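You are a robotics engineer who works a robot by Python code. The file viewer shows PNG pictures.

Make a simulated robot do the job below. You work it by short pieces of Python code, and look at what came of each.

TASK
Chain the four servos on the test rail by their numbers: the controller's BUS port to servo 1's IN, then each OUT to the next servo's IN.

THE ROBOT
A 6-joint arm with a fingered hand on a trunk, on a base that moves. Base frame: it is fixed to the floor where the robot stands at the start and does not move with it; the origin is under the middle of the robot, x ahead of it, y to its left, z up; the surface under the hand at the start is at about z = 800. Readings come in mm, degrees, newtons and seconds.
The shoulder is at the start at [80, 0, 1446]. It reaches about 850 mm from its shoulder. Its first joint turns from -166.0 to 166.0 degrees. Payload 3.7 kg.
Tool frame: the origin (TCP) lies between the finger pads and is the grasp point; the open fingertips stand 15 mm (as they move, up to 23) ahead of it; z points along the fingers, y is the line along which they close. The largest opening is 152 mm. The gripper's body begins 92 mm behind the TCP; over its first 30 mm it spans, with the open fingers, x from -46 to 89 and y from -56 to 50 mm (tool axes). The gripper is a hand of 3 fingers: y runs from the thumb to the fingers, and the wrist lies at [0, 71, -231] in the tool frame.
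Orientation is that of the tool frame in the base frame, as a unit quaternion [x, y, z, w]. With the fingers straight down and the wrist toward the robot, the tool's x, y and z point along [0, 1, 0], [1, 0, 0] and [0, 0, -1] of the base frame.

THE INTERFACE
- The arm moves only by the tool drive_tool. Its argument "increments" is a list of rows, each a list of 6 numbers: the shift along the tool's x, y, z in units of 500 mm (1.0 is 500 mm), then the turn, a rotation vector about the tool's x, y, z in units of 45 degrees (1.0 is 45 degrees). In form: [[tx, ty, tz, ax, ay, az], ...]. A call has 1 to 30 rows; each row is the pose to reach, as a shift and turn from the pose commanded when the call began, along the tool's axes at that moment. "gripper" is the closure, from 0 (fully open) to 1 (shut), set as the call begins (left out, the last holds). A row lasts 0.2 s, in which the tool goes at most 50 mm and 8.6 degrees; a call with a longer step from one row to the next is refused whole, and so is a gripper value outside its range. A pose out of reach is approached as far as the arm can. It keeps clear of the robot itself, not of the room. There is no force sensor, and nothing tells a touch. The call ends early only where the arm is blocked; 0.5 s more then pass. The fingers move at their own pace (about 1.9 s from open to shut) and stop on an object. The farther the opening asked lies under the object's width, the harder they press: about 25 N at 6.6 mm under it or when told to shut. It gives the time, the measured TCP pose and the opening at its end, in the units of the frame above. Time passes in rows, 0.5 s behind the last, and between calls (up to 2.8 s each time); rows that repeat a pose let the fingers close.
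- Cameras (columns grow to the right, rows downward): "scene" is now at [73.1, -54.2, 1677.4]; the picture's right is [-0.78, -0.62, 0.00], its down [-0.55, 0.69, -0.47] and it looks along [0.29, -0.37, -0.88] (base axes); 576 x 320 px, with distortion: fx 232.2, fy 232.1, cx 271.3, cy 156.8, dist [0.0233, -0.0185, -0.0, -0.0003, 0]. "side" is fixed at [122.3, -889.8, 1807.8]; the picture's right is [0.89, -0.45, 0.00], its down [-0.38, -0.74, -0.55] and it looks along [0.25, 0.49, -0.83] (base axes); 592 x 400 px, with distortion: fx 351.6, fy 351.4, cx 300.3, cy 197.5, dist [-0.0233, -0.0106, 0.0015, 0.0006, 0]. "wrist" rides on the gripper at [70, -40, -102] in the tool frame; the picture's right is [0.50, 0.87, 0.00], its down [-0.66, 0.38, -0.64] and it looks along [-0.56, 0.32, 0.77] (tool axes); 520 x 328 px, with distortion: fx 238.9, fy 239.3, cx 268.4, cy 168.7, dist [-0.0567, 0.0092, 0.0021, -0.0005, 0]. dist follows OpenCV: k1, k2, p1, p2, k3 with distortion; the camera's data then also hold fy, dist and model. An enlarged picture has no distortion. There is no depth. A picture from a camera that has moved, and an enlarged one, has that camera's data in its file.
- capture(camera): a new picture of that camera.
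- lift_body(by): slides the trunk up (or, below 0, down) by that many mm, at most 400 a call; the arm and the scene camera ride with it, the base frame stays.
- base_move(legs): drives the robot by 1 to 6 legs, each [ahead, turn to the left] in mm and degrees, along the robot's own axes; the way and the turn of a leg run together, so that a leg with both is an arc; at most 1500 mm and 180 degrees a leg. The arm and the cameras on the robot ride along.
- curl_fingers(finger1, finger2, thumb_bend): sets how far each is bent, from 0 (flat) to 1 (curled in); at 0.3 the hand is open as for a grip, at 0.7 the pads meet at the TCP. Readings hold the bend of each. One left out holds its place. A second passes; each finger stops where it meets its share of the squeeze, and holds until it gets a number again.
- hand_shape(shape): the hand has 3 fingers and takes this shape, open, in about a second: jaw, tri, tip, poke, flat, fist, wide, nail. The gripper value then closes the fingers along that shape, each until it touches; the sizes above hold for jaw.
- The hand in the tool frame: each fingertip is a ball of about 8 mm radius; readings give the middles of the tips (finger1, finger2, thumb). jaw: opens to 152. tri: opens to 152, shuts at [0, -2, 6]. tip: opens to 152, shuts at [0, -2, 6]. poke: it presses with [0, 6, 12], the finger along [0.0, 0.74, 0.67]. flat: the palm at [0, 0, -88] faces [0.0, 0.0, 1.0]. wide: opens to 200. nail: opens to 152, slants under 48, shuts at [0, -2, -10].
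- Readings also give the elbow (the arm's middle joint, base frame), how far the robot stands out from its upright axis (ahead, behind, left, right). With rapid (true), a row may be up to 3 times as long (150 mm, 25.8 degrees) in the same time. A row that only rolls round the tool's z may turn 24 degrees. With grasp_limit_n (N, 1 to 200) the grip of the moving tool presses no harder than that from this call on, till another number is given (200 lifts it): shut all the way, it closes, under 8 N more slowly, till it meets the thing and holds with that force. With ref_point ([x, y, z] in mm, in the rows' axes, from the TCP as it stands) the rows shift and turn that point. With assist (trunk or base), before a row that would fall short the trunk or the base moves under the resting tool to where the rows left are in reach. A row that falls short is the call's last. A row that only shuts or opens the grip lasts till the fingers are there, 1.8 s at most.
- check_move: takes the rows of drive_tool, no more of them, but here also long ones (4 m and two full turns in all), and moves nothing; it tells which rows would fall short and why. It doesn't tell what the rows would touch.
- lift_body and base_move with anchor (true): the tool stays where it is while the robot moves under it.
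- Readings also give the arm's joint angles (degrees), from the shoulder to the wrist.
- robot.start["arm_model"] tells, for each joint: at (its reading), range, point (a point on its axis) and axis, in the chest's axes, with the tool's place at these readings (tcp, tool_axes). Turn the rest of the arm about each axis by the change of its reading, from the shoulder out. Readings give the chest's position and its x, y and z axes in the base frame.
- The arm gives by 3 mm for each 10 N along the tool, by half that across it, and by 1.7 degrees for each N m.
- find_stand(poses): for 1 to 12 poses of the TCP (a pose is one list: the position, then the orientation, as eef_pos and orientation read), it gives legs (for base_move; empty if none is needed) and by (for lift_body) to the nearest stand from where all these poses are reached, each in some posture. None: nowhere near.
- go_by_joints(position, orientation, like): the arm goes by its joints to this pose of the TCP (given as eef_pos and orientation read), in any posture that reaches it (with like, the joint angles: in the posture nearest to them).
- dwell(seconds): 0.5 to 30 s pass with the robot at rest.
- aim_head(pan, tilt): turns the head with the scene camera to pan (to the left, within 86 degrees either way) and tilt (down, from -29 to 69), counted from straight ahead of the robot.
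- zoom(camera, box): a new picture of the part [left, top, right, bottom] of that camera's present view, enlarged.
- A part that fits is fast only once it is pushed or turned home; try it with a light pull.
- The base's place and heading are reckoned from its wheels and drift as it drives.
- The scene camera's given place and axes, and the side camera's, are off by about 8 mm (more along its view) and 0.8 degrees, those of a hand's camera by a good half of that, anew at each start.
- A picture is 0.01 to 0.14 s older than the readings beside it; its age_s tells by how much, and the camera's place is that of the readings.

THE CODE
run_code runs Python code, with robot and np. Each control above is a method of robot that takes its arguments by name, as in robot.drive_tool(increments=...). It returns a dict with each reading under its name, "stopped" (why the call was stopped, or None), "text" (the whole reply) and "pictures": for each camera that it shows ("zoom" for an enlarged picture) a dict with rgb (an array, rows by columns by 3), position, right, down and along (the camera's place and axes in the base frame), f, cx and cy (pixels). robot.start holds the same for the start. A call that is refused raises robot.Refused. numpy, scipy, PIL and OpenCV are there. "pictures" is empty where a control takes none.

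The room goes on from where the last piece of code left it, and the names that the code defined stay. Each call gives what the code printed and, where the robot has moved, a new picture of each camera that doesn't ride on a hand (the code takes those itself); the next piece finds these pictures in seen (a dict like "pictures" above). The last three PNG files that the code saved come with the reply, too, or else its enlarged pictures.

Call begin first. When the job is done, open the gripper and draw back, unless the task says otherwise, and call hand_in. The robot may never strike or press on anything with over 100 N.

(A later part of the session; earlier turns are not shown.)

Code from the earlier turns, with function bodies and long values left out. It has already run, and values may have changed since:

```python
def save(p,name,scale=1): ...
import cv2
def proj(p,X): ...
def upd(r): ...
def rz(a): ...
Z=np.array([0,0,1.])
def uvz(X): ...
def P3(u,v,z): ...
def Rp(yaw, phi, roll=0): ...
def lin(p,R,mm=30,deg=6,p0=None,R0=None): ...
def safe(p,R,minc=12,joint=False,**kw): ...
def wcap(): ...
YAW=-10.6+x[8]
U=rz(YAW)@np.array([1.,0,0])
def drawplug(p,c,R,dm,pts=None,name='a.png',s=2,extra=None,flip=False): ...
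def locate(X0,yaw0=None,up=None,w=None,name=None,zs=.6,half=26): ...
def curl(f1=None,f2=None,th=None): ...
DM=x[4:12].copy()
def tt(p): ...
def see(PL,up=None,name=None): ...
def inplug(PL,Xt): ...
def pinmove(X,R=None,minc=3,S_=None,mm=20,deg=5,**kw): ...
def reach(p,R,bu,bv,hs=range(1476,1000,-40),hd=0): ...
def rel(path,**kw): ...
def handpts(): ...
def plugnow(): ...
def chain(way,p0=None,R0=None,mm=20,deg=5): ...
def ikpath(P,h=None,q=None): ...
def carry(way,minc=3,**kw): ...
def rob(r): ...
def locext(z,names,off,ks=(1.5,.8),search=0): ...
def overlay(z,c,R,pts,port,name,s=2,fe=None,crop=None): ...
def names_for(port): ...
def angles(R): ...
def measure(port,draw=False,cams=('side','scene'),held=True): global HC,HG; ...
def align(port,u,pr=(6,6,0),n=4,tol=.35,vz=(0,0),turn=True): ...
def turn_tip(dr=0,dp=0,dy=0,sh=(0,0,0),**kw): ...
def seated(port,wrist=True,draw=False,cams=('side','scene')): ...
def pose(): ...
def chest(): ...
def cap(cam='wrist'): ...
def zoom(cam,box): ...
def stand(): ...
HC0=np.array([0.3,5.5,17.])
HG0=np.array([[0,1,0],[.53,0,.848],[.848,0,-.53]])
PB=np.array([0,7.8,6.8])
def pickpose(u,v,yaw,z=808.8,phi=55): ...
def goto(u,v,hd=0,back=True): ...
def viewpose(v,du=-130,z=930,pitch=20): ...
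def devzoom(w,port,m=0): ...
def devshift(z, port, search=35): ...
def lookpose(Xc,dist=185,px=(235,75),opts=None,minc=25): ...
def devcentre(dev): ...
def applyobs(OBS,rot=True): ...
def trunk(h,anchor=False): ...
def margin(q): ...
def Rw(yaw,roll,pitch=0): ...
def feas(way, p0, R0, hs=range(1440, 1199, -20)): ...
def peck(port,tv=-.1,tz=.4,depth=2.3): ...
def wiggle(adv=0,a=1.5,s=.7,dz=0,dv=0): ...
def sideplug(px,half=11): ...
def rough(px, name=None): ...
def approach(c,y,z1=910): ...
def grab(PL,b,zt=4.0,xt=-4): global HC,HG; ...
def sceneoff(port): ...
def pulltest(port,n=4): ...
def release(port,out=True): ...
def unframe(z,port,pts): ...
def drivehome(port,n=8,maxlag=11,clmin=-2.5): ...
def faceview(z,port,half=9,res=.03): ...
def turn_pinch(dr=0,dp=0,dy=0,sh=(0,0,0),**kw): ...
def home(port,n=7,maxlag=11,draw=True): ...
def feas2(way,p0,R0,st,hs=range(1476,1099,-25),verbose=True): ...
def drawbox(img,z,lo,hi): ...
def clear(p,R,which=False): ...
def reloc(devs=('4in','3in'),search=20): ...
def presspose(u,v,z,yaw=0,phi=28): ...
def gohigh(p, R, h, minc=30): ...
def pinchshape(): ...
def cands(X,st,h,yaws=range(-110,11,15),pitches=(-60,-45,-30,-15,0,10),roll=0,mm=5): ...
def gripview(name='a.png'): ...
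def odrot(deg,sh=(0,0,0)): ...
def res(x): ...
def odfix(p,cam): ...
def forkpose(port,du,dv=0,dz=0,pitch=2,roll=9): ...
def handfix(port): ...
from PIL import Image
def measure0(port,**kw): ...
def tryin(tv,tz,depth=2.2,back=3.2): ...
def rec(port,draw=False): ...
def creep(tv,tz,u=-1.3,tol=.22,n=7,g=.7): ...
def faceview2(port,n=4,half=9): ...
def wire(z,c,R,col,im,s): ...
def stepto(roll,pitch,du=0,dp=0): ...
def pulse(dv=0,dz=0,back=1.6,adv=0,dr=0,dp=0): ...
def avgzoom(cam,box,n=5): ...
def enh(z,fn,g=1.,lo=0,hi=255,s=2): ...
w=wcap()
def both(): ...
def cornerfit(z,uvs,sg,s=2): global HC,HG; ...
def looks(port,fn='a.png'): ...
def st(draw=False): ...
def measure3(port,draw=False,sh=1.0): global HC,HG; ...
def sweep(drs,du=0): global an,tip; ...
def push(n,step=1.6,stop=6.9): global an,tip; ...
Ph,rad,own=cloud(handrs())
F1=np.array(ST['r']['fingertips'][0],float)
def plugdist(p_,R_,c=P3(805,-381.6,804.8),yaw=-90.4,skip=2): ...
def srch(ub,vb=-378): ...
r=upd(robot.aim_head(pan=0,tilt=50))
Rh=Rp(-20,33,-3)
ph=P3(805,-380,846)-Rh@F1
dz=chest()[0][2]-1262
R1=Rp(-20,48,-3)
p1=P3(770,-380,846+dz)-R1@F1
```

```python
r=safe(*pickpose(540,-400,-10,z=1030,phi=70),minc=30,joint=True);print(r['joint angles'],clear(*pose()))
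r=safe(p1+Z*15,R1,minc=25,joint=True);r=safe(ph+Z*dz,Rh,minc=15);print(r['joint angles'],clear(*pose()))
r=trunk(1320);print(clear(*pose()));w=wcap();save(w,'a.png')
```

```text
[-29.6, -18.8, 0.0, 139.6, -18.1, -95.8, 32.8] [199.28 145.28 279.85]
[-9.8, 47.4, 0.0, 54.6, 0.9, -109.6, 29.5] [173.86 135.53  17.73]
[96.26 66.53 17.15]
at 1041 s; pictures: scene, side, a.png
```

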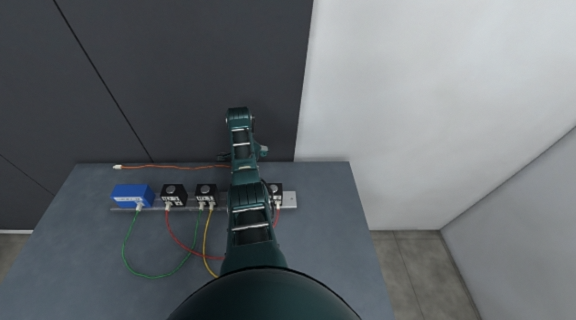

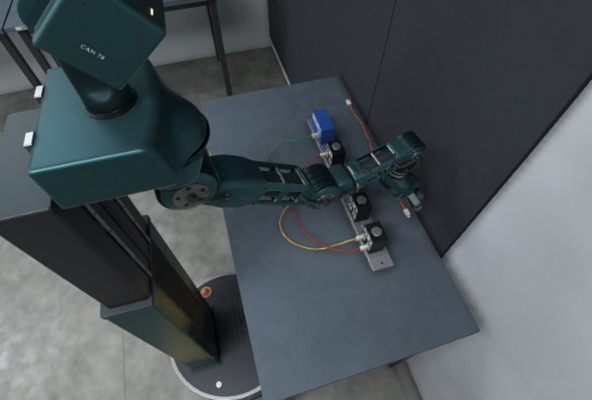

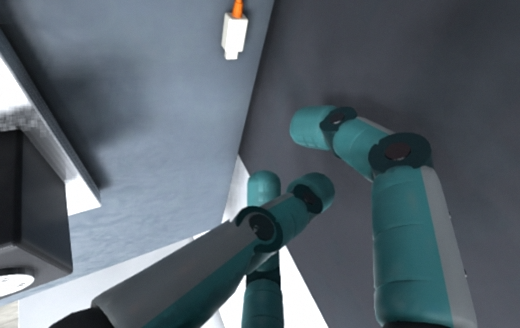

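```python
X_,r_=handpts();print(np.round(np.c_[X_,r_][own==9]).tolist())
r=trunk(1262);print(clear(*pose()),r['elbow'])
PL=locate(P3(805,-381.6,805),YAW-90.4,False);PL=see(PL,name='a.png');print(uvz(PL['c']),PL['yaw']-YAW,PL['cost'])
w=wcap();im=w['rgb'].copy()
for u_,col in((835,(255,0,0)),(845,(0,255,0))):
    for v_ in range(-700,-330,15):
        uv=proj(w,P3(u_,v_,800));cv2.circle(im,tuple(np.round(uv).astype(int)),1,col,-1)
Image.fromarray(im).resize((1040,656)).save('b.png')
```

```text
[[72.0, -41.0, -108.0, 22.0], [0.0, 0.0, -115.0, 50.0], [0.0, 30.0, -180.0, 42.0], [0.0, 71.0, -231.0, 50.0]]
[37.16 23.28 18.53] [401.2, -489.0, 1057.6]
plug [ 805.32 -380.8   804.83] yaw(table) -90.4 flat cost [(np.float64(0.006), False)] 145
[ 805.36 -380.84  804.79] -90.42791334033626 0.024972050438920618
at 1042 s; pictures: scene, side, a.png, b.png
```

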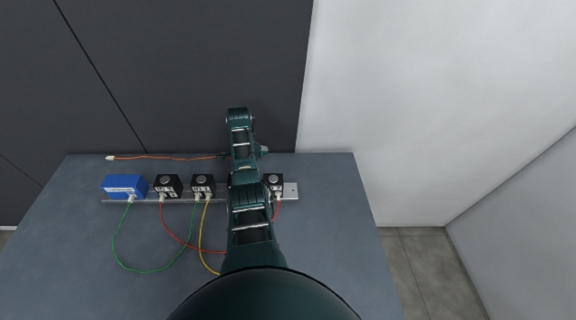

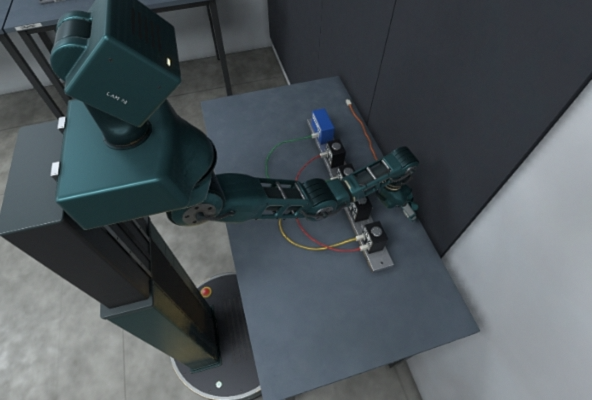

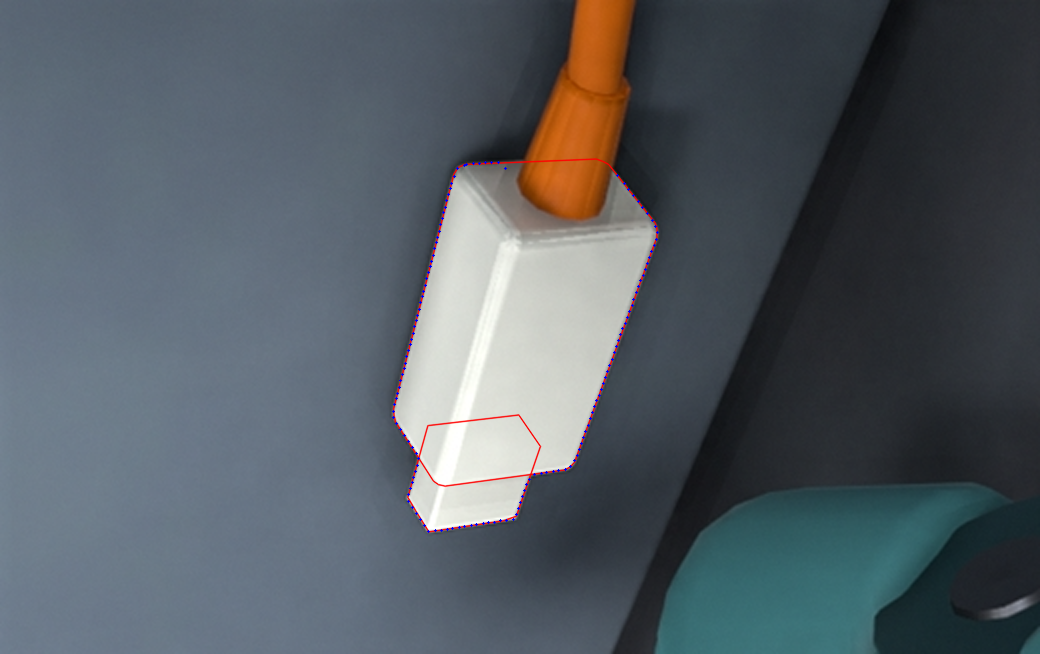

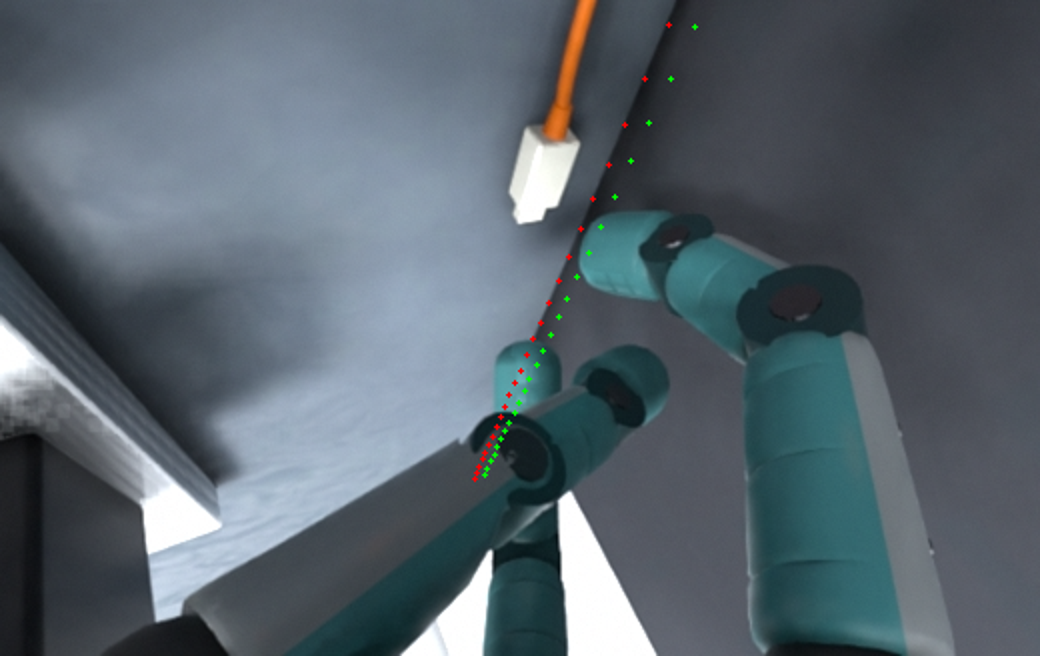

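```python
Rh=Rp(-20,35,-3);PL0=dict(PL)
def f1rel(name='a.png'):
    q=see(PL0,name=name);tp,tR=q['tool'];b=uvz(tp+tR@F1-q['c']);print('f1 from plug',b,'cost',round(q['cost'],2),'plug',uvz(q['c']),round(q['yaw']-YAW,1),clear(*pose()));return b,q
r=pinmove(PL['c']+P3(16.5,3,21),Rh,S_=F1,minc=2,mm=8);b,q=f1rel()
d=np.array([17.3,3,12])-b;rel([P3(*d)],mm=3,hold=3);b,q=f1rel()
save(wcap(),'b.png')
```

```text
f1 from plug [15.27  2.77 20.51] cost 0.04 plug [ 806.43 -381.01  804.23] -90.5 [16.47 23.28  4.14]
f1 from plug [17.08  2.78 11.96] cost 0.07 plug [ 807.22 -381.08  804.12] -90.5 [ 8.07 24.43  1.03]
at 1045 s; pictures: scene, side, a.png, b.png
```

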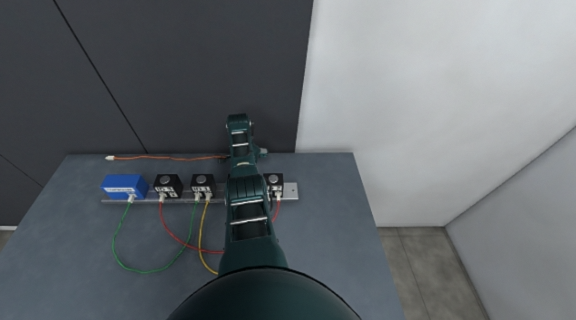

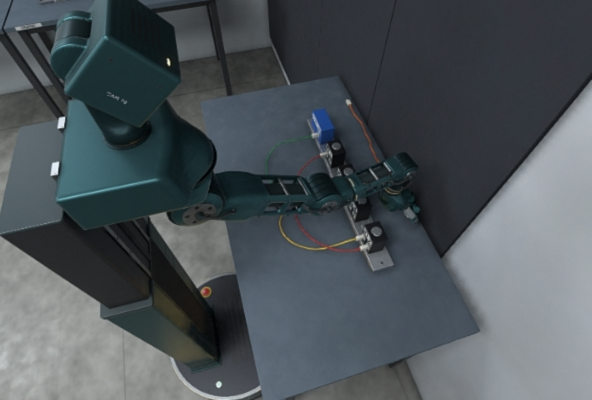

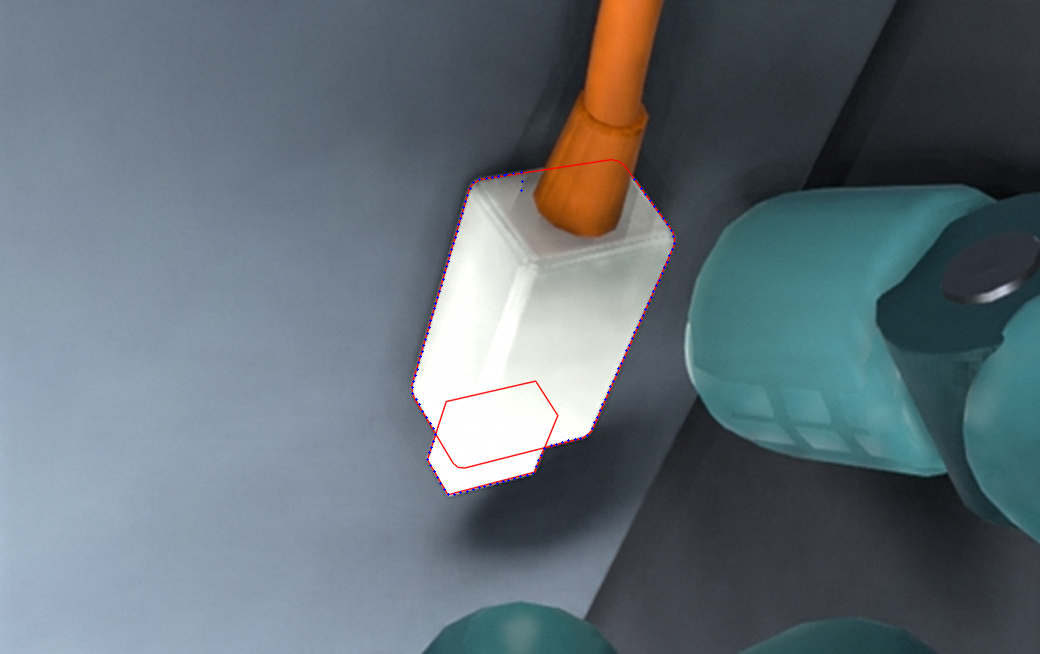

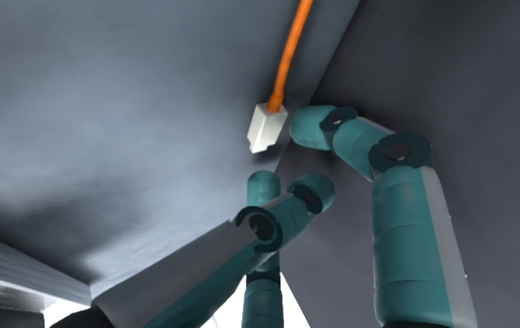

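```python
rel([P3(-.3,0,-6.7)],mm=2.5,hold=3);b,q=f1rel()
tp,tR=pose();X0=tp+tR@F1;print(uvz(X0))
r=pinmove(X0+P3(-14,0,0),Rp(-20,29,-3),S_=F1,minc=.5,mm=2.5,deg=1.2)
PL0=locate(q['c']-U*11,YAW-85,False);b,q=f1rel();save(wcap(),'b.png')
```

```text
f1 from plug [17.08  3.85  6.  ] cost 0.13 plug [ 807.42 -381.31  804.1 ] -90.3 [ 2.27 23.7   1.01]
[ 824.55 -376.81  810.01]
plug [ 793.87 -380.42  803.75] yaw(table) -96.2 flat cost [(np.float64(0.22), False)] 115
f1 from plug [15.9   2.71  6.33] cost 0.09 plug [ 793.81 -380.21  803.84] -96.3 [ 2.63 19.98 11.96]
at 1048 s; pictures: scene, side, a.png, b.png
```

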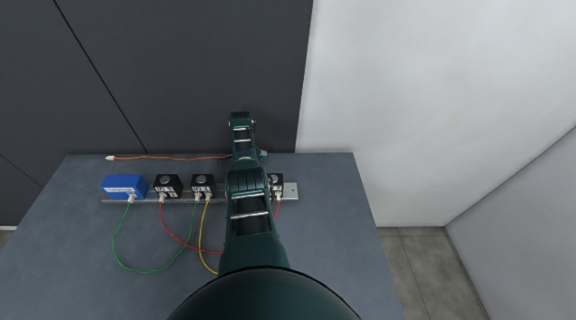

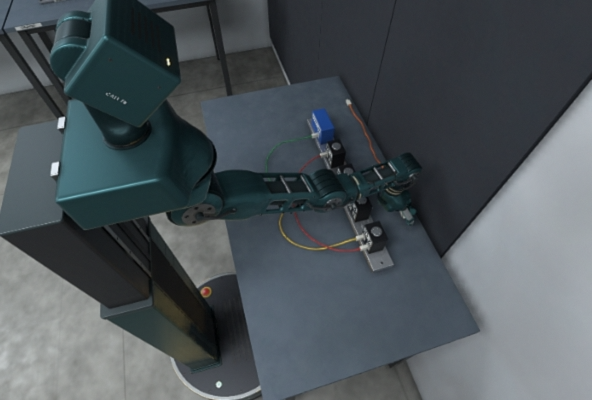

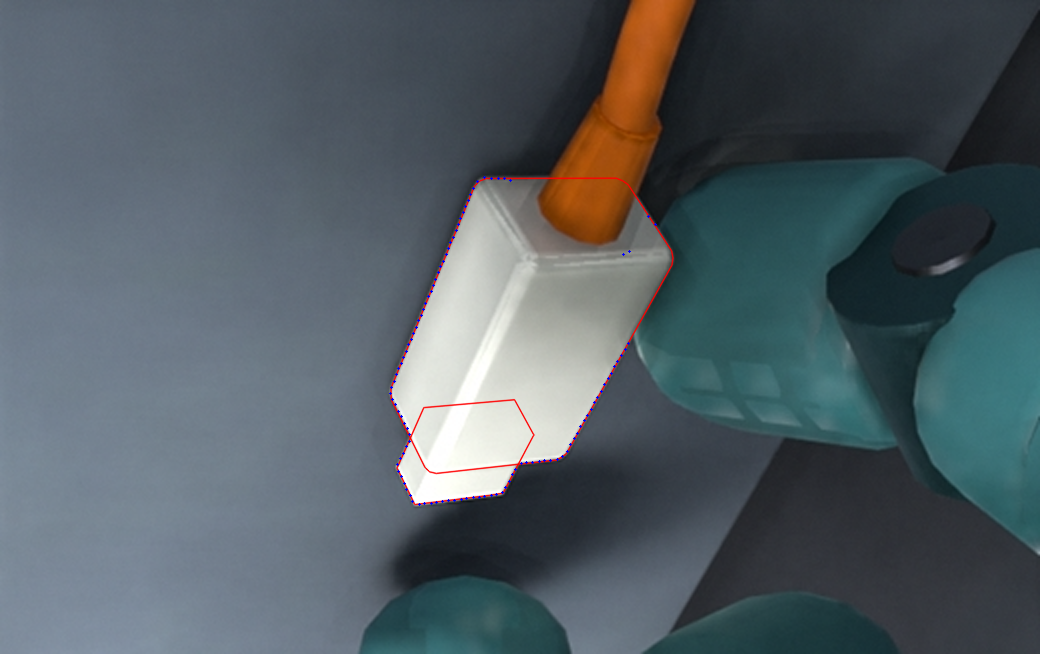

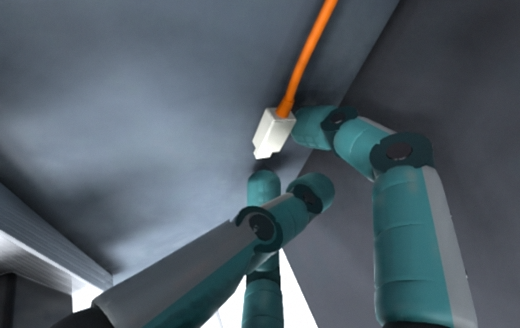

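```python
rel([P3(2.5,0,0),P3(3,7.5,0)],mm=2.5,hold=2);b,q=f1rel()
tp,tR=pose();X0=tp+tR@F1;print(uvz(X0))
r=pinmove(np.r_[(X0+P3(-16,0,0))[:2],810],Rp(-20,22,0),S_=F1,minc=.5,mm=2.5,deg=1.2)
PL0=locate(q['c']-U*9,YAW-80,False);b,q=f1rel();save(wcap(),'b.png')
```

```text
f1 from plug [19.3   8.97  6.35] cost 0.11 plug [ 793.99 -379.53  804.1 ] -96.2 [ 2.72 24.04  7.98]
[ 813.89 -370.21  810.42]
plug [ 779.9  -378.68  804.48] yaw(table) -98.7 flat cost [(np.float64(0.026), False)] 130
f1 from plug [18.84  7.51  5.96] cost 0.03 plug [ 779.25 -378.4   804.57] -99.0 [ 2.9  20.62 18.42]
at 1052 s; pictures: scene, side, a.png, b.png
```

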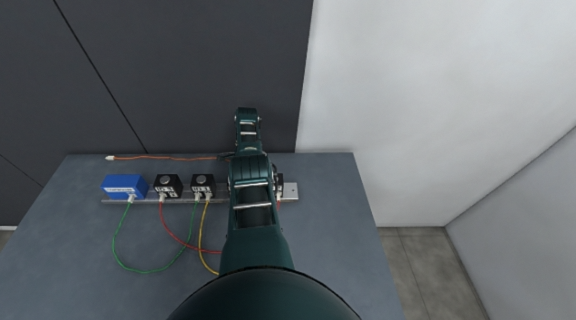

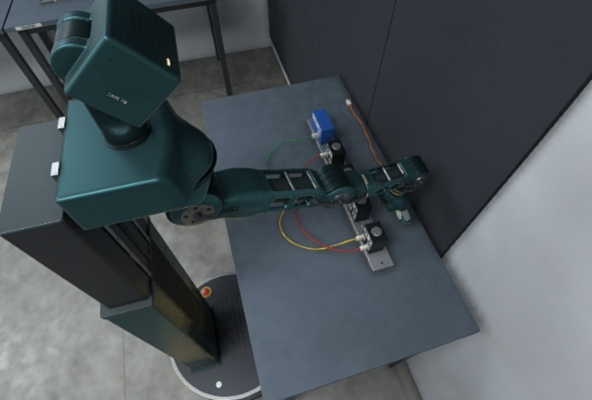

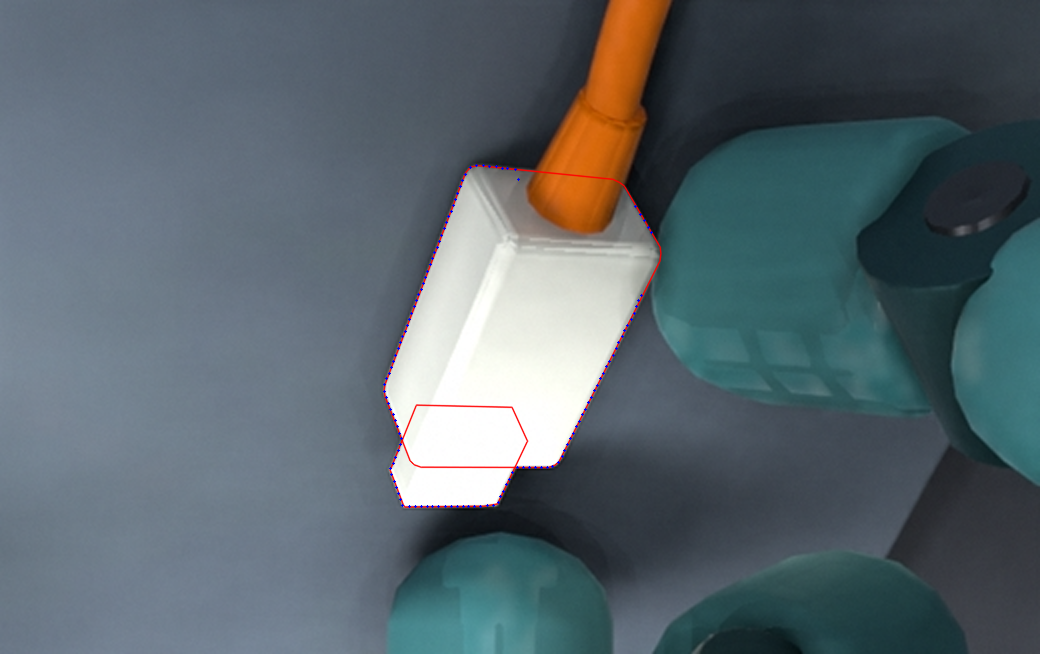

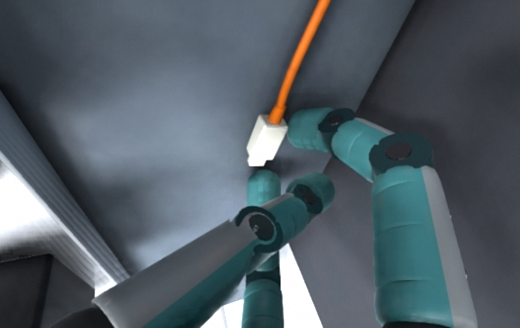

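```python
tp,tR=pose();X0=tp+tR@F1
r=pinmove(np.r_[(X0+P3(-11,2,0))[:2],810],Rp(-20,21,0),S_=F1,minc=.5,mm=2.5,deg=1.2)
tp,tR=pose();X0=tp+tR@F1;r=pinmove(X0+P3(8,0,3),Rp(-20,24,0),S_=F1,minc=.5,mm=3)
r=pinmove(X0+P3(8,0,30),Rp(-25,35,0),S_=F1,minc=.5,mm=6)
PL=locate(q['c']-U*10,YAW-100,False);PL=see(PL,name='a.png');cc=uvz(PL['c']);print(cc,PL['yaw']-YAW)
for yw in (-85,-80,-75,-70,-65):
    a=pickpose(cc[0],cc[1],yw);print(yw,np.round(clear(*a),1),[(h,round(margin(q_))) for h,q_ in reach(*a,*stand()[0][:2],hs=range(1300,1149,-25),hd=stand()[1])])
```

```text
plug [ 769.13 -376.54  803.94] yaw(table) -101.2 flat cost [(np.float64(0.021), False)] 140
[ 769.21 -376.74  803.75] -101.25989996314834
-85 [  4.4  37.2 -18.3] []
-80 [ 4.4 33.  -6.9] []
-75 [ 4.4 24.6  4.8] [(1150, 15)]
-70 [ 4.4 16.7 16.8] [(1200, 13), (1175, 19), (1150, 14)]
-65 [ 4.4  9.7 20.7] [(1225, 17), (1200, 21), (1175, 16), (1150, 11)]
at 1056 s; pictures: scene, side, a.png
```

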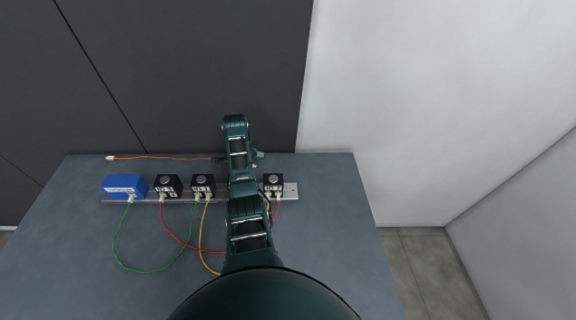

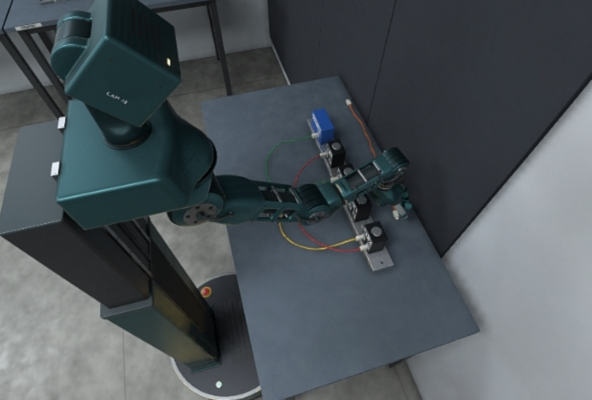

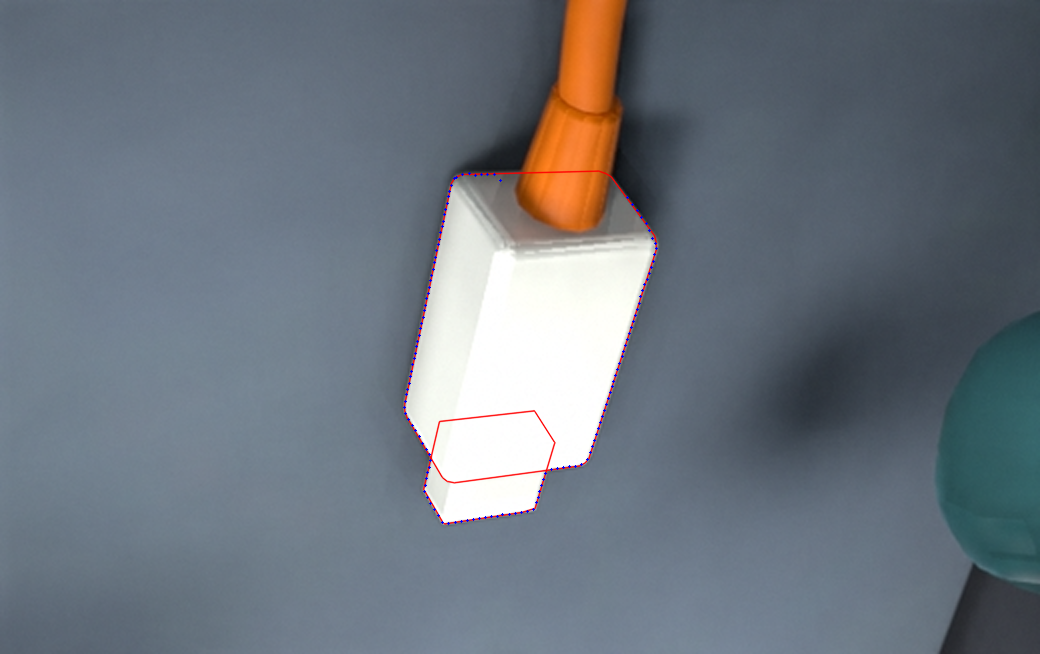

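```python
stn=(*stand()[0][:2],stand()[1])
for phi in (55,48,42):
  for yw in (-74,-72,-70):
    a=pickpose(cc[0],cc[1],yw,phi=phi);print(phi,yw,np.round(clear(*a),1),[(h,round(margin(q_))) for h,q_ in reach(*a,*stn[:2],hs=range(1260,1149,-15),hd=stn[2])])
HC,HG=HC0.copy(),HG0.copy()
way=[(P3(769,-380,835),Rw(-71,0,0)),(P3(765,-470,860),Rw(-72,0,0)),(P3(745,-590,880),Rw(-78,0,-3)),(P3(712,-690,900),Rw(-88,0,-5)),(P3(712,-720,1080),Rw(-75,0,-25)),(P3(708,-735,1110),Rw(-70,0,-42)),(P3(700,-745,1310),Rw(-60,0,-55)),(P3(640,-765,1312),Rw(-60,0,-55)),(P3(560,-760,1312),Rw(-72,0,-58))]
o=feas2(way,P3(769,-380,805),Rw(-71,0,0),stn,hs=range(1470,1140,-15))
```

```text
55 -74 [ 4.4 23.   7.2] [(1170, 12), (1155, 16)]
55 -72 [ 4.4 19.8 12. ] [(1185, 13), (1170, 17), (1155, 16)]
55 -70 [ 4.4 16.7 16.8] [(1200, 13), (1185, 18), (1170, 18), (1155, 15)]
48 -74 [ 4.2 27.3  6.1] [(1200, 10), (1185, 15), (1170, 18), (1155, 15)]
48 -72 [ 4.2 24.5 10.8] [(1215, 9), (1200, 15), (1185, 19), (1170, 16), (1155, 13)]
48 -70 [ 4.2 21.9 15. ] [(1230, 8), (1215, 15), (1200, 19), (1185, 18), (1170, 15), (1155, 12)]
42 -74 [ 3.9 28.8  4.8] [(1215, 10), (1200, 16), (1185, 18), (1170, 15), (1155, 12)]
42 -72 [ 3.9 25.8  9.3] [(1230, 9), (1215, 15), (1200, 19), (1185, 17), (1170, 13), (1155, 11)]
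42 -70 [ 3.9 22.7 13.2] [(1230, 13), (1215, 18), (1200, 18), (1185, 15), (1170, 12), (1155, 9)]
[ 769. -380.  835.] (1155, 1230, 6) [38.1 13.2 17.7] [-25.  55.   0.  42. -18. -99.  92.]
[ 765. -470.  860.] (1170, 1230, 5) [50.6 13.3 18.5] [ -16.   47.    0.   61.  -19. -107.   81.]
[ 745. -590.  880.] (1200, 1230, 3) [69.2 15.9 20.9] [  -5.   43.    0.   70.  -22. -108.   74.]
[ 712. -690.  900.] (1200, 1230, 3) [83.  18.5 27. ] [   5.   44.    0.   71.  -24. -110.   72.]
[ 712. -720. 1080.] (1410, 1440, 3) [127.3  78.1  40.8] [  5.  29.   0.  76. -40. -87.  65.]
[ 708. -735. 1110.] (1155, 1470, 11) [220.5 169.1  70.7] [  6.  34.   0. 102. -51. -95.  39.]
[ 700. -745. 1310.] (1155, 1470, 11) [255.6 200.4  80.8] [ 11.  49.   0. 115. -45. -96.  12.]
[ 640. -765. 1312.] (1155, 1470, 11) [397.4 331.7 128.4] [  17.   46.    0.  128.  -41. -102.    4.]
[ 560. -760. 1312.] (1155, 1470, 11) [393.4 334.7 185. ] [  14.   42.    0.  136.  -57. -103.    1.]
at 1056 s; pictures: none, as the robot has not moved
```

```python
def handfor(tips):
    # hand spheres with the finger bends of a closed pinch
    return X_,r_
print(np.round(np.c_[X_,r_,own][own<3],0).tolist())
```

```text
[[31.0, 18.0, -96.0, 12.0, 0.0], [33.0, 19.0, -89.0, 12.0, 0.0], [35.0, 20.0, -82.0, 12.0, 0.0], [38.0, 22.0, -76.0, 12.0, 0.0], [40.0, 23.0, -69.0, 12.0, 0.0], [42.0, 24.0, -62.0, 12.0, 0.0], [44.0, 25.0, -55.0, 12.0, 0.0], [46.0, 27.0, -48.0, 12.0, 0.0], [48.0, 28.0, -41.0, 12.0, 0.0], [48.0, 28.0, -41.0, 11.0, 1.0], [45.0, 26.0, -36.0, 11.0, 1.0], [42.0, 24.0, -30.0, 11.0, 1.0], [38.0, 22.0, -25.0, 11.0, 1.0], [35.0, 20.0, -19.0, 11.0, 1.0], [31.0, 18.0, -14.0, 11.0, 1.0], [31.0, 18.0, -14.0, 8.0, 2.0], [30.0, 17.0, -10.0, 8.0, 2.0], [28.0, 16.0, -6.0, 8.0, 2.0], [26.0, 15.0, -2.0, 8.0, 2.0], [24.0, 14.0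, 2.0, 8.0, 2.0], [22.0, 13.0, 6.0, 8.0, 2.0]]
at 1056 s; pictures: none, as the robot has not moved
```

```python
W=[pickpose(775,-378,-45,z=842,phi=42),pickpose(772,-377,-60,z=840,phi=46),pickpose(769,-377,-71,z=838,phi=48),pickpose(769,-377,-71,z=809,phi=48)]
p0,R0=pose()
for a in W:
    P=lin(a[0],a[1],20,5,p0,R0);print(np.round(np.min([clear(*x) for x in P],0),1),[(h,ikpath(P,h)[1]) for h in range(1265,1169,-10) if ikpath(P,h)[0]<.3]);p0,R0=a
```

```text
[32.4  3.6 24.9] [(1265, np.float64(7.8)), (1255, np.float64(5.9)), (1245, np.float64(4.0)), (1235, np.float64(2.2)), (1225, np.float64(0.5))]
[35.3  4.8 18.4] [(1265, np.float64(15.4)), (1255, np.float64(13.4)), (1245, np.float64(11.5)), (1235, np.float64(9.6)), (1225, np.float64(7.8)), (1215, np.float64(6.0)), (1205, np.float64(4.3)), (1195, np.float64(2.7)), (1185, np.float64(1.0))]
[33.4 16.9 13.3] [(1265, np.float64(-0.3)), (1255, np.float64(7.5)), (1245, np.float64(12.2)), (1235, np.float64(15.7)), (1225, np.float64(15.5)), (1215, np.float64(13.5)), (1205, np.float64(11.7)), (1195, np.float64(9.9)), (1185, np.float64(8.1)), (1175, np.float64(6.4))]
[ 4.4 23.1 13.3] [(1235, np.float64(0.9)), (1225, np.float64(8.1)), (1215, np.float64(12.6)), (1205, np.float64(16.0)), (1195, np.float64(17.3)), (1185, np.float64(15.2)), (1175, np.float64(13.3))]
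at 1056 s; pictures: none, as the robot has not moved
```

```python
print(clear(*pose()))
r=safe(*pickpose(785,-378,-45,z=848,phi=42),minc=8,mm=10) if False else safe(*pickpose(785,-378,-45,z=848,phi=42),minc=8)
r=safe(*pickpose(775,-377,-60,z=843,phi=46),minc=8)
r=trunk(1212,True);print(r['elbow'],clear(*pose()))
r=safe(*pickpose(769,-377,-71.5,z=832,phi=48),minc=8);print(r['joint angles'],clear(*pose()))
PL=locate(PL['c'],PL['yaw'],False);PL=see(PL,name='a.png');print(uvz(PL['c']),PL['yaw']-YAW,PL['cost'],inplug(PL,PB));save(wcap(),'b.png')
```

```text
[31.27  6.63 29.37]
[404.8, -441.5, 1016.5] [37.78 14.76 17.05]
[-21.0, 56.1, 0.0, 38.7, -8.1, -95.3, 90.7] [28.18 25.02 12.01]
plug [ 768.51 -380.47  803.46] yaw(table) -100.4 flat cost [(np.float64(1.236), False)] 84
[ 769.4  -377.14  804.85] -101.19385882626878 0.617595783205718 [-0.57 -0.68 28.43]
at 1060 s; pictures: scene, side, a.png, b.png
```

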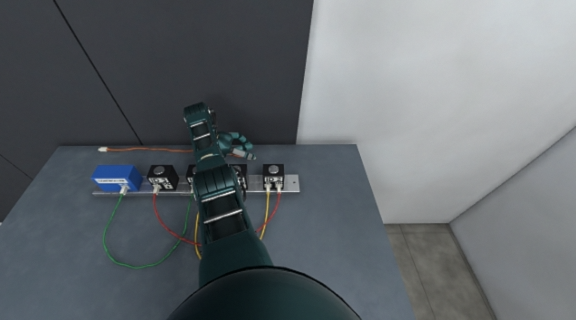

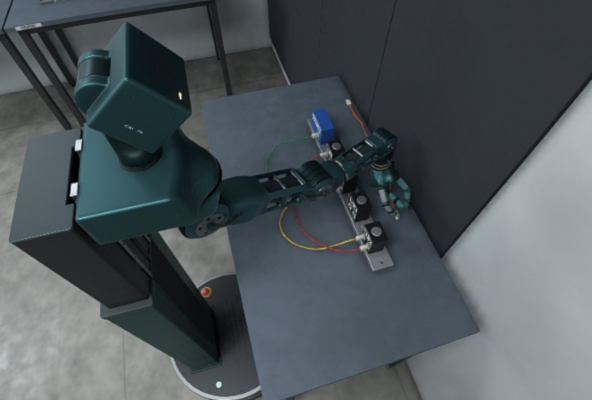

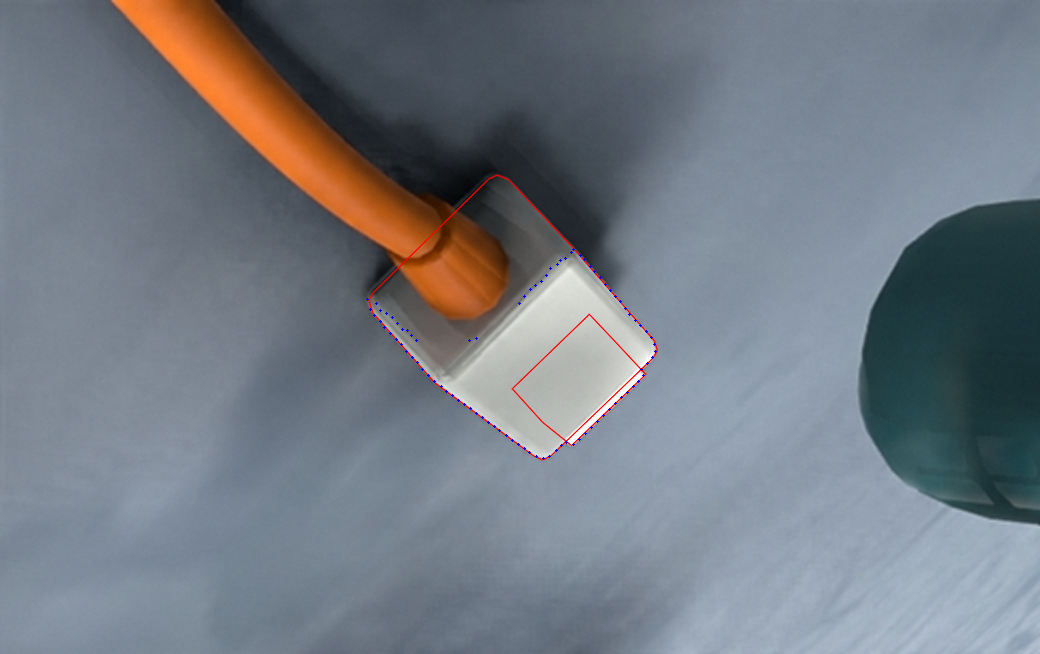

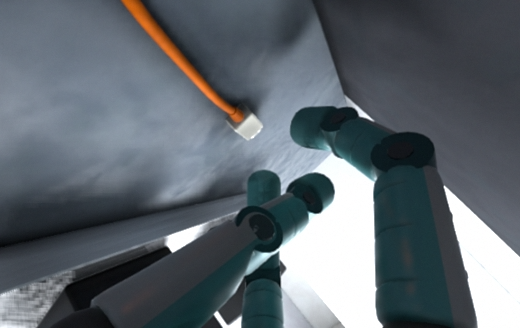

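```python
PL0=dict(PL);b=inplug(PL,PB)
rel([rz(PL['yaw'])@(np.array([-1.5,0,11])-b)],mm=4,hold=3);q,q0=both();print(clear(*pose()))
b=inplug(q0,PB) if q['cost']>.8 else .5*(inplug(q0,PB)+inplug(q,PB))
rel([rz(PL['yaw'])@(np.array([-1.5,0,3.8])-b)],mm=2.5,hold=3);q,q0=both();print(clear(*pose()))
```

```text
fit [-5.6   0.13 11.94] 0.49 by first fix [-1.35 -0.26 10.43]
[ 9.98 23.71 12.55]
fit [-2.8   0.29  3.29] 0.56 by first fix [1.05 1.07 1.32]
[ 1.34 25.97 10.8 ]
at 1063 s; pictures: scene, side, a.png
```

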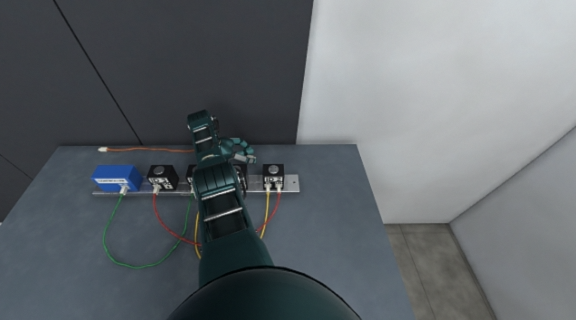

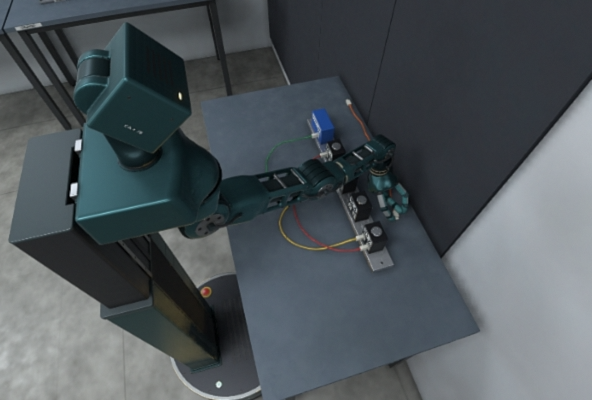

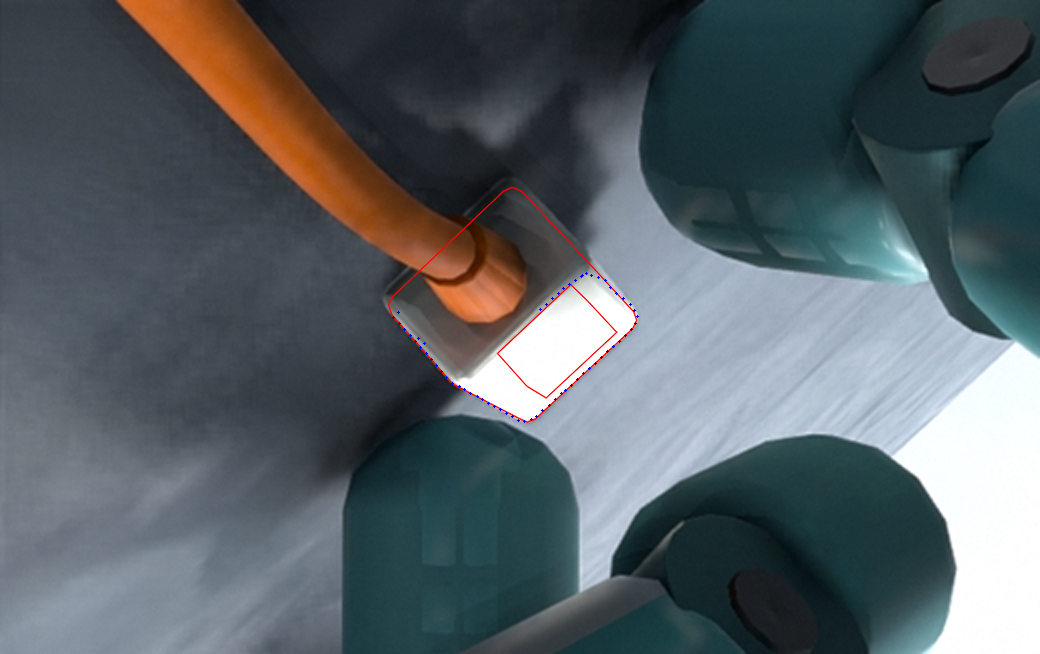

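```python
rel([rz(PL['yaw'])@np.array([-1.5,-.7,2.2])],mm=2.5,hold=3);print(clear(*pose()))
r=curl(.7,.7);print(r['fingertips'],r['bend'])
r=rel([Z*6,Z*25],mm=6);print(r['fingertips'],r['bend'],clear(*pose()))
HC,HG=HC0.copy(),HG0.copy();z=tt(zoom('wrist',[225,110,325,175]));drawplug(z,HC,HG,DM,None,'a.png',2)
z=zoom('side',[375,185,435,228]);save(z,'b.png')
```

```text
[ 3.78 23.09 13.64]
[[13.2, 7.6, 10.5], [-15.7, 7.9, 11.3], [0.0, 35.1, -11.0]] [0.64, 0.63, 0.77]
[[13.3, 7.2, 9.3], [-15.1, 8.9, 11.7], [0.0, 35.1, -11.0]] [0.65, 0.63, 0.77] [22.32 25.11 11.45]
at 1067 s; pictures: scene, side, a.png, b.png
```

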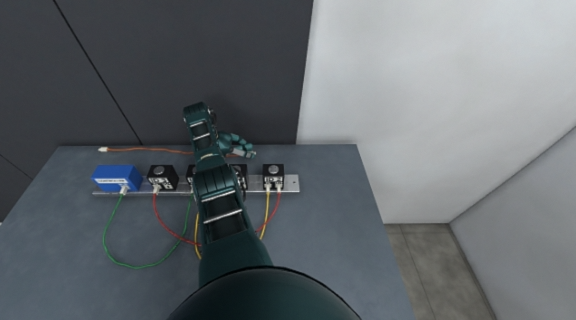

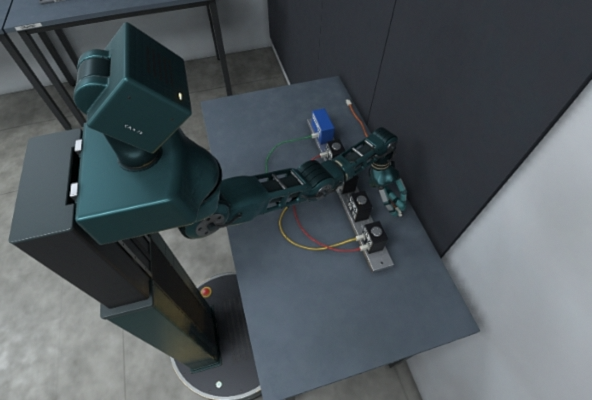

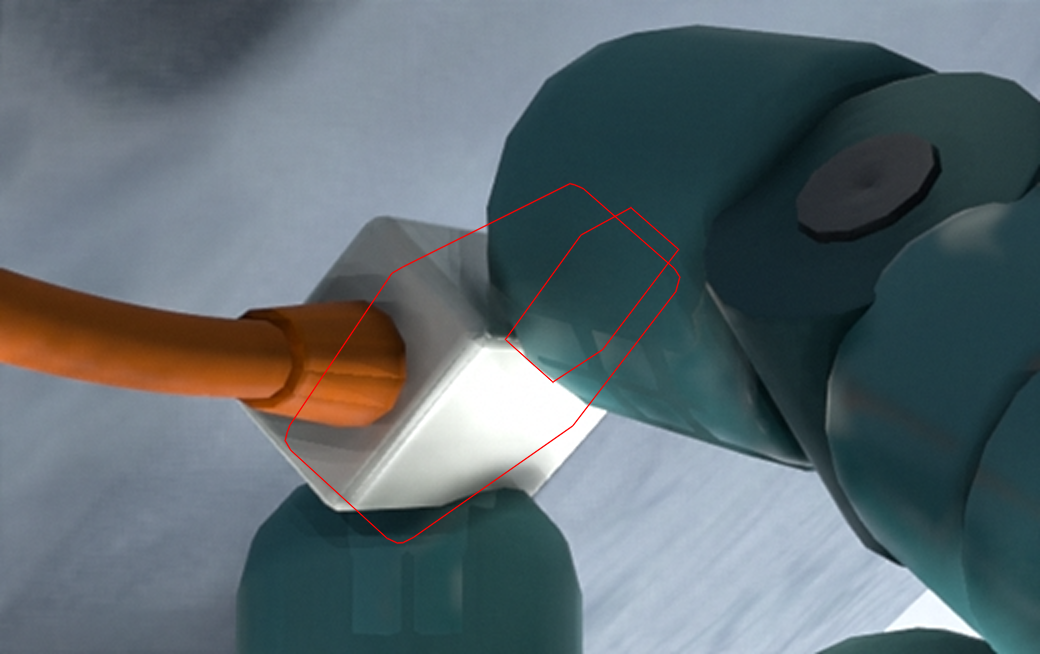

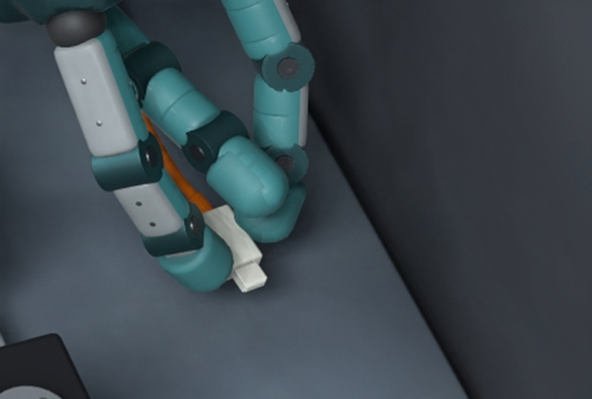

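```python
print(uvz(plugnow()[0]))
way=[(P3(768,-470,860),Rw(-72,0,3)),(P3(748,-590,880),Rw(-78,0,-3)),(P3(715,-690,900),Rw(-86,0,-5))]
P=chain(way);print(ikpath(P),np.min([clear(*a) for a in P],0))
r=carry(way,minc=10,mm=14);gripview();print(r['elbow'])
r=upd(robot.aim_head(pan=-5,tilt=48))
```

```text
[ 771.81 -381.66  824.62]
(0.0, np.float64(4.9), np.float64(4.7), array([   5.27,   43.02,    0.  ,   73.08,  -24.17, -110.07,   70.24])) [29.31 18.14 12.35]
[[12.1, 7.2, 10.1], [-15.1, 8.9, 11.7], [0.0, 35.1, -11.0]]
[372.4, -556.4, 987.9]
at 1074 s; pictures: scene, side, a.png
```

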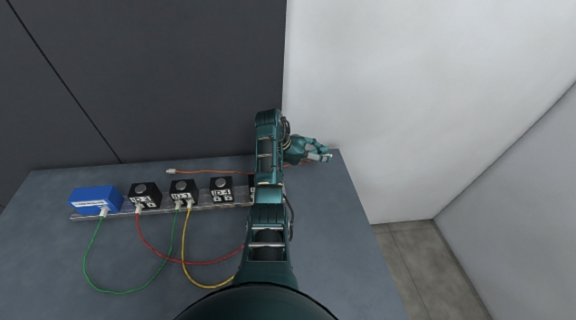

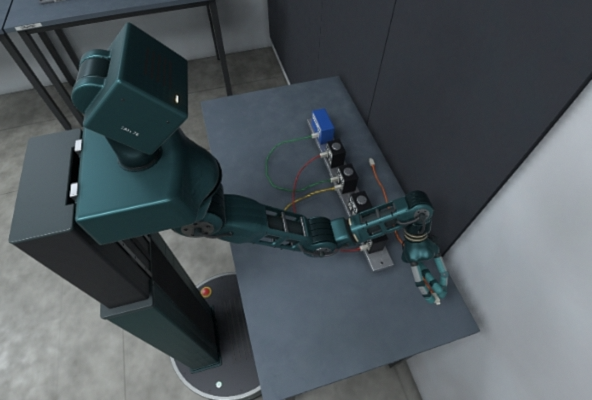

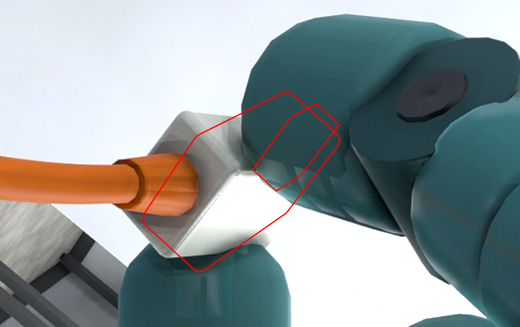

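```python
r=trunk(1330);print(uvz(plugnow()[0]))
r=carry([(P3(712,-720,1080),Rw(-75,0,-25)),(P3(708,-735,1110),Rw(-70,0,-42))],minc=15,mm=14)
r=trunk(1420);print(uvz(plugnow()[0]))
r=carry([(P3(700,-745,1310),Rw(-60,0,-55))],minc=15,mm=14);gripview()
z=zoom('side',[330,160,480,300]);save(z,'b.png')
```

```text
[ 715.91 -691.77 1015.75]
[ 708.93 -735.19 1204.33]
[[12.1, 7.2, 10.1], [-15.1, 8.9, 11.7], [0.0, 35.1, -11.0]]
at 1084 s; pictures: scene, side, a.png, b.png
```

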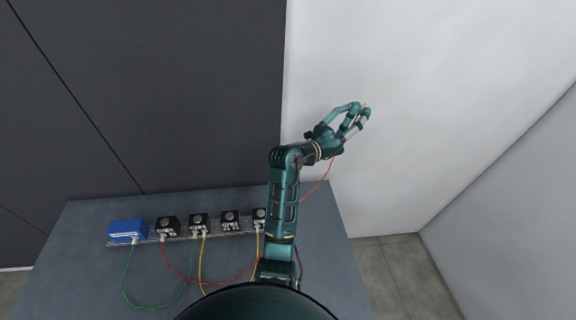

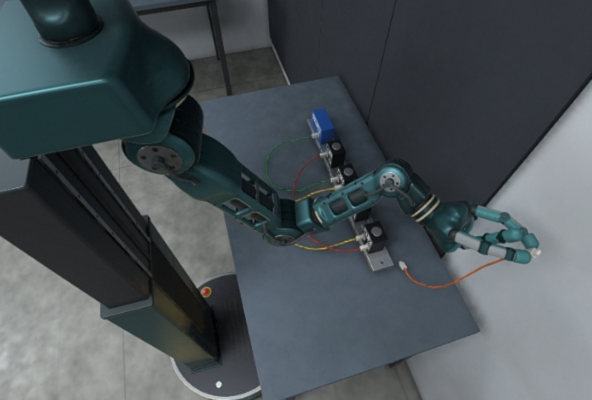

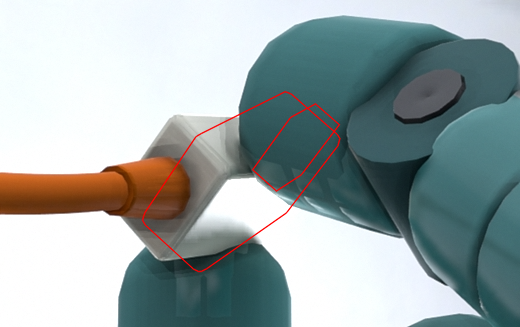

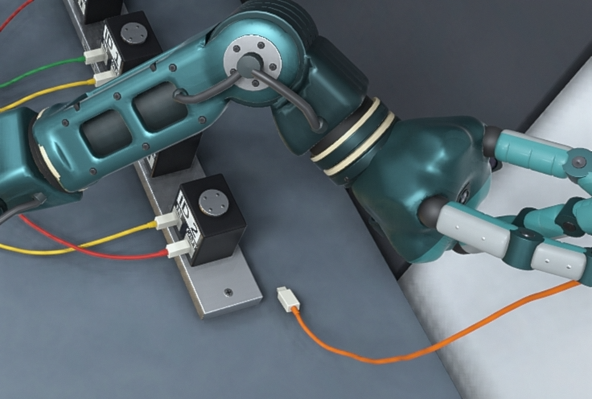

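```python
r=carry([(P3(640,-770,1312),Rw(-60,0,-55)),(P3(560,-765,1312),Rw(-72,0,-58))],minc=15,mm=12);gripview()
z=zoom('side',[330,200,480,340]);save(z,'b.png')
```

```text
[[12.1, 7.2, 10.1], [-15.1, 8.9, 11.7], [0.0, 35.1, -11.0]]
at 1087 s; pictures: scene, side, a.png, b.png
```

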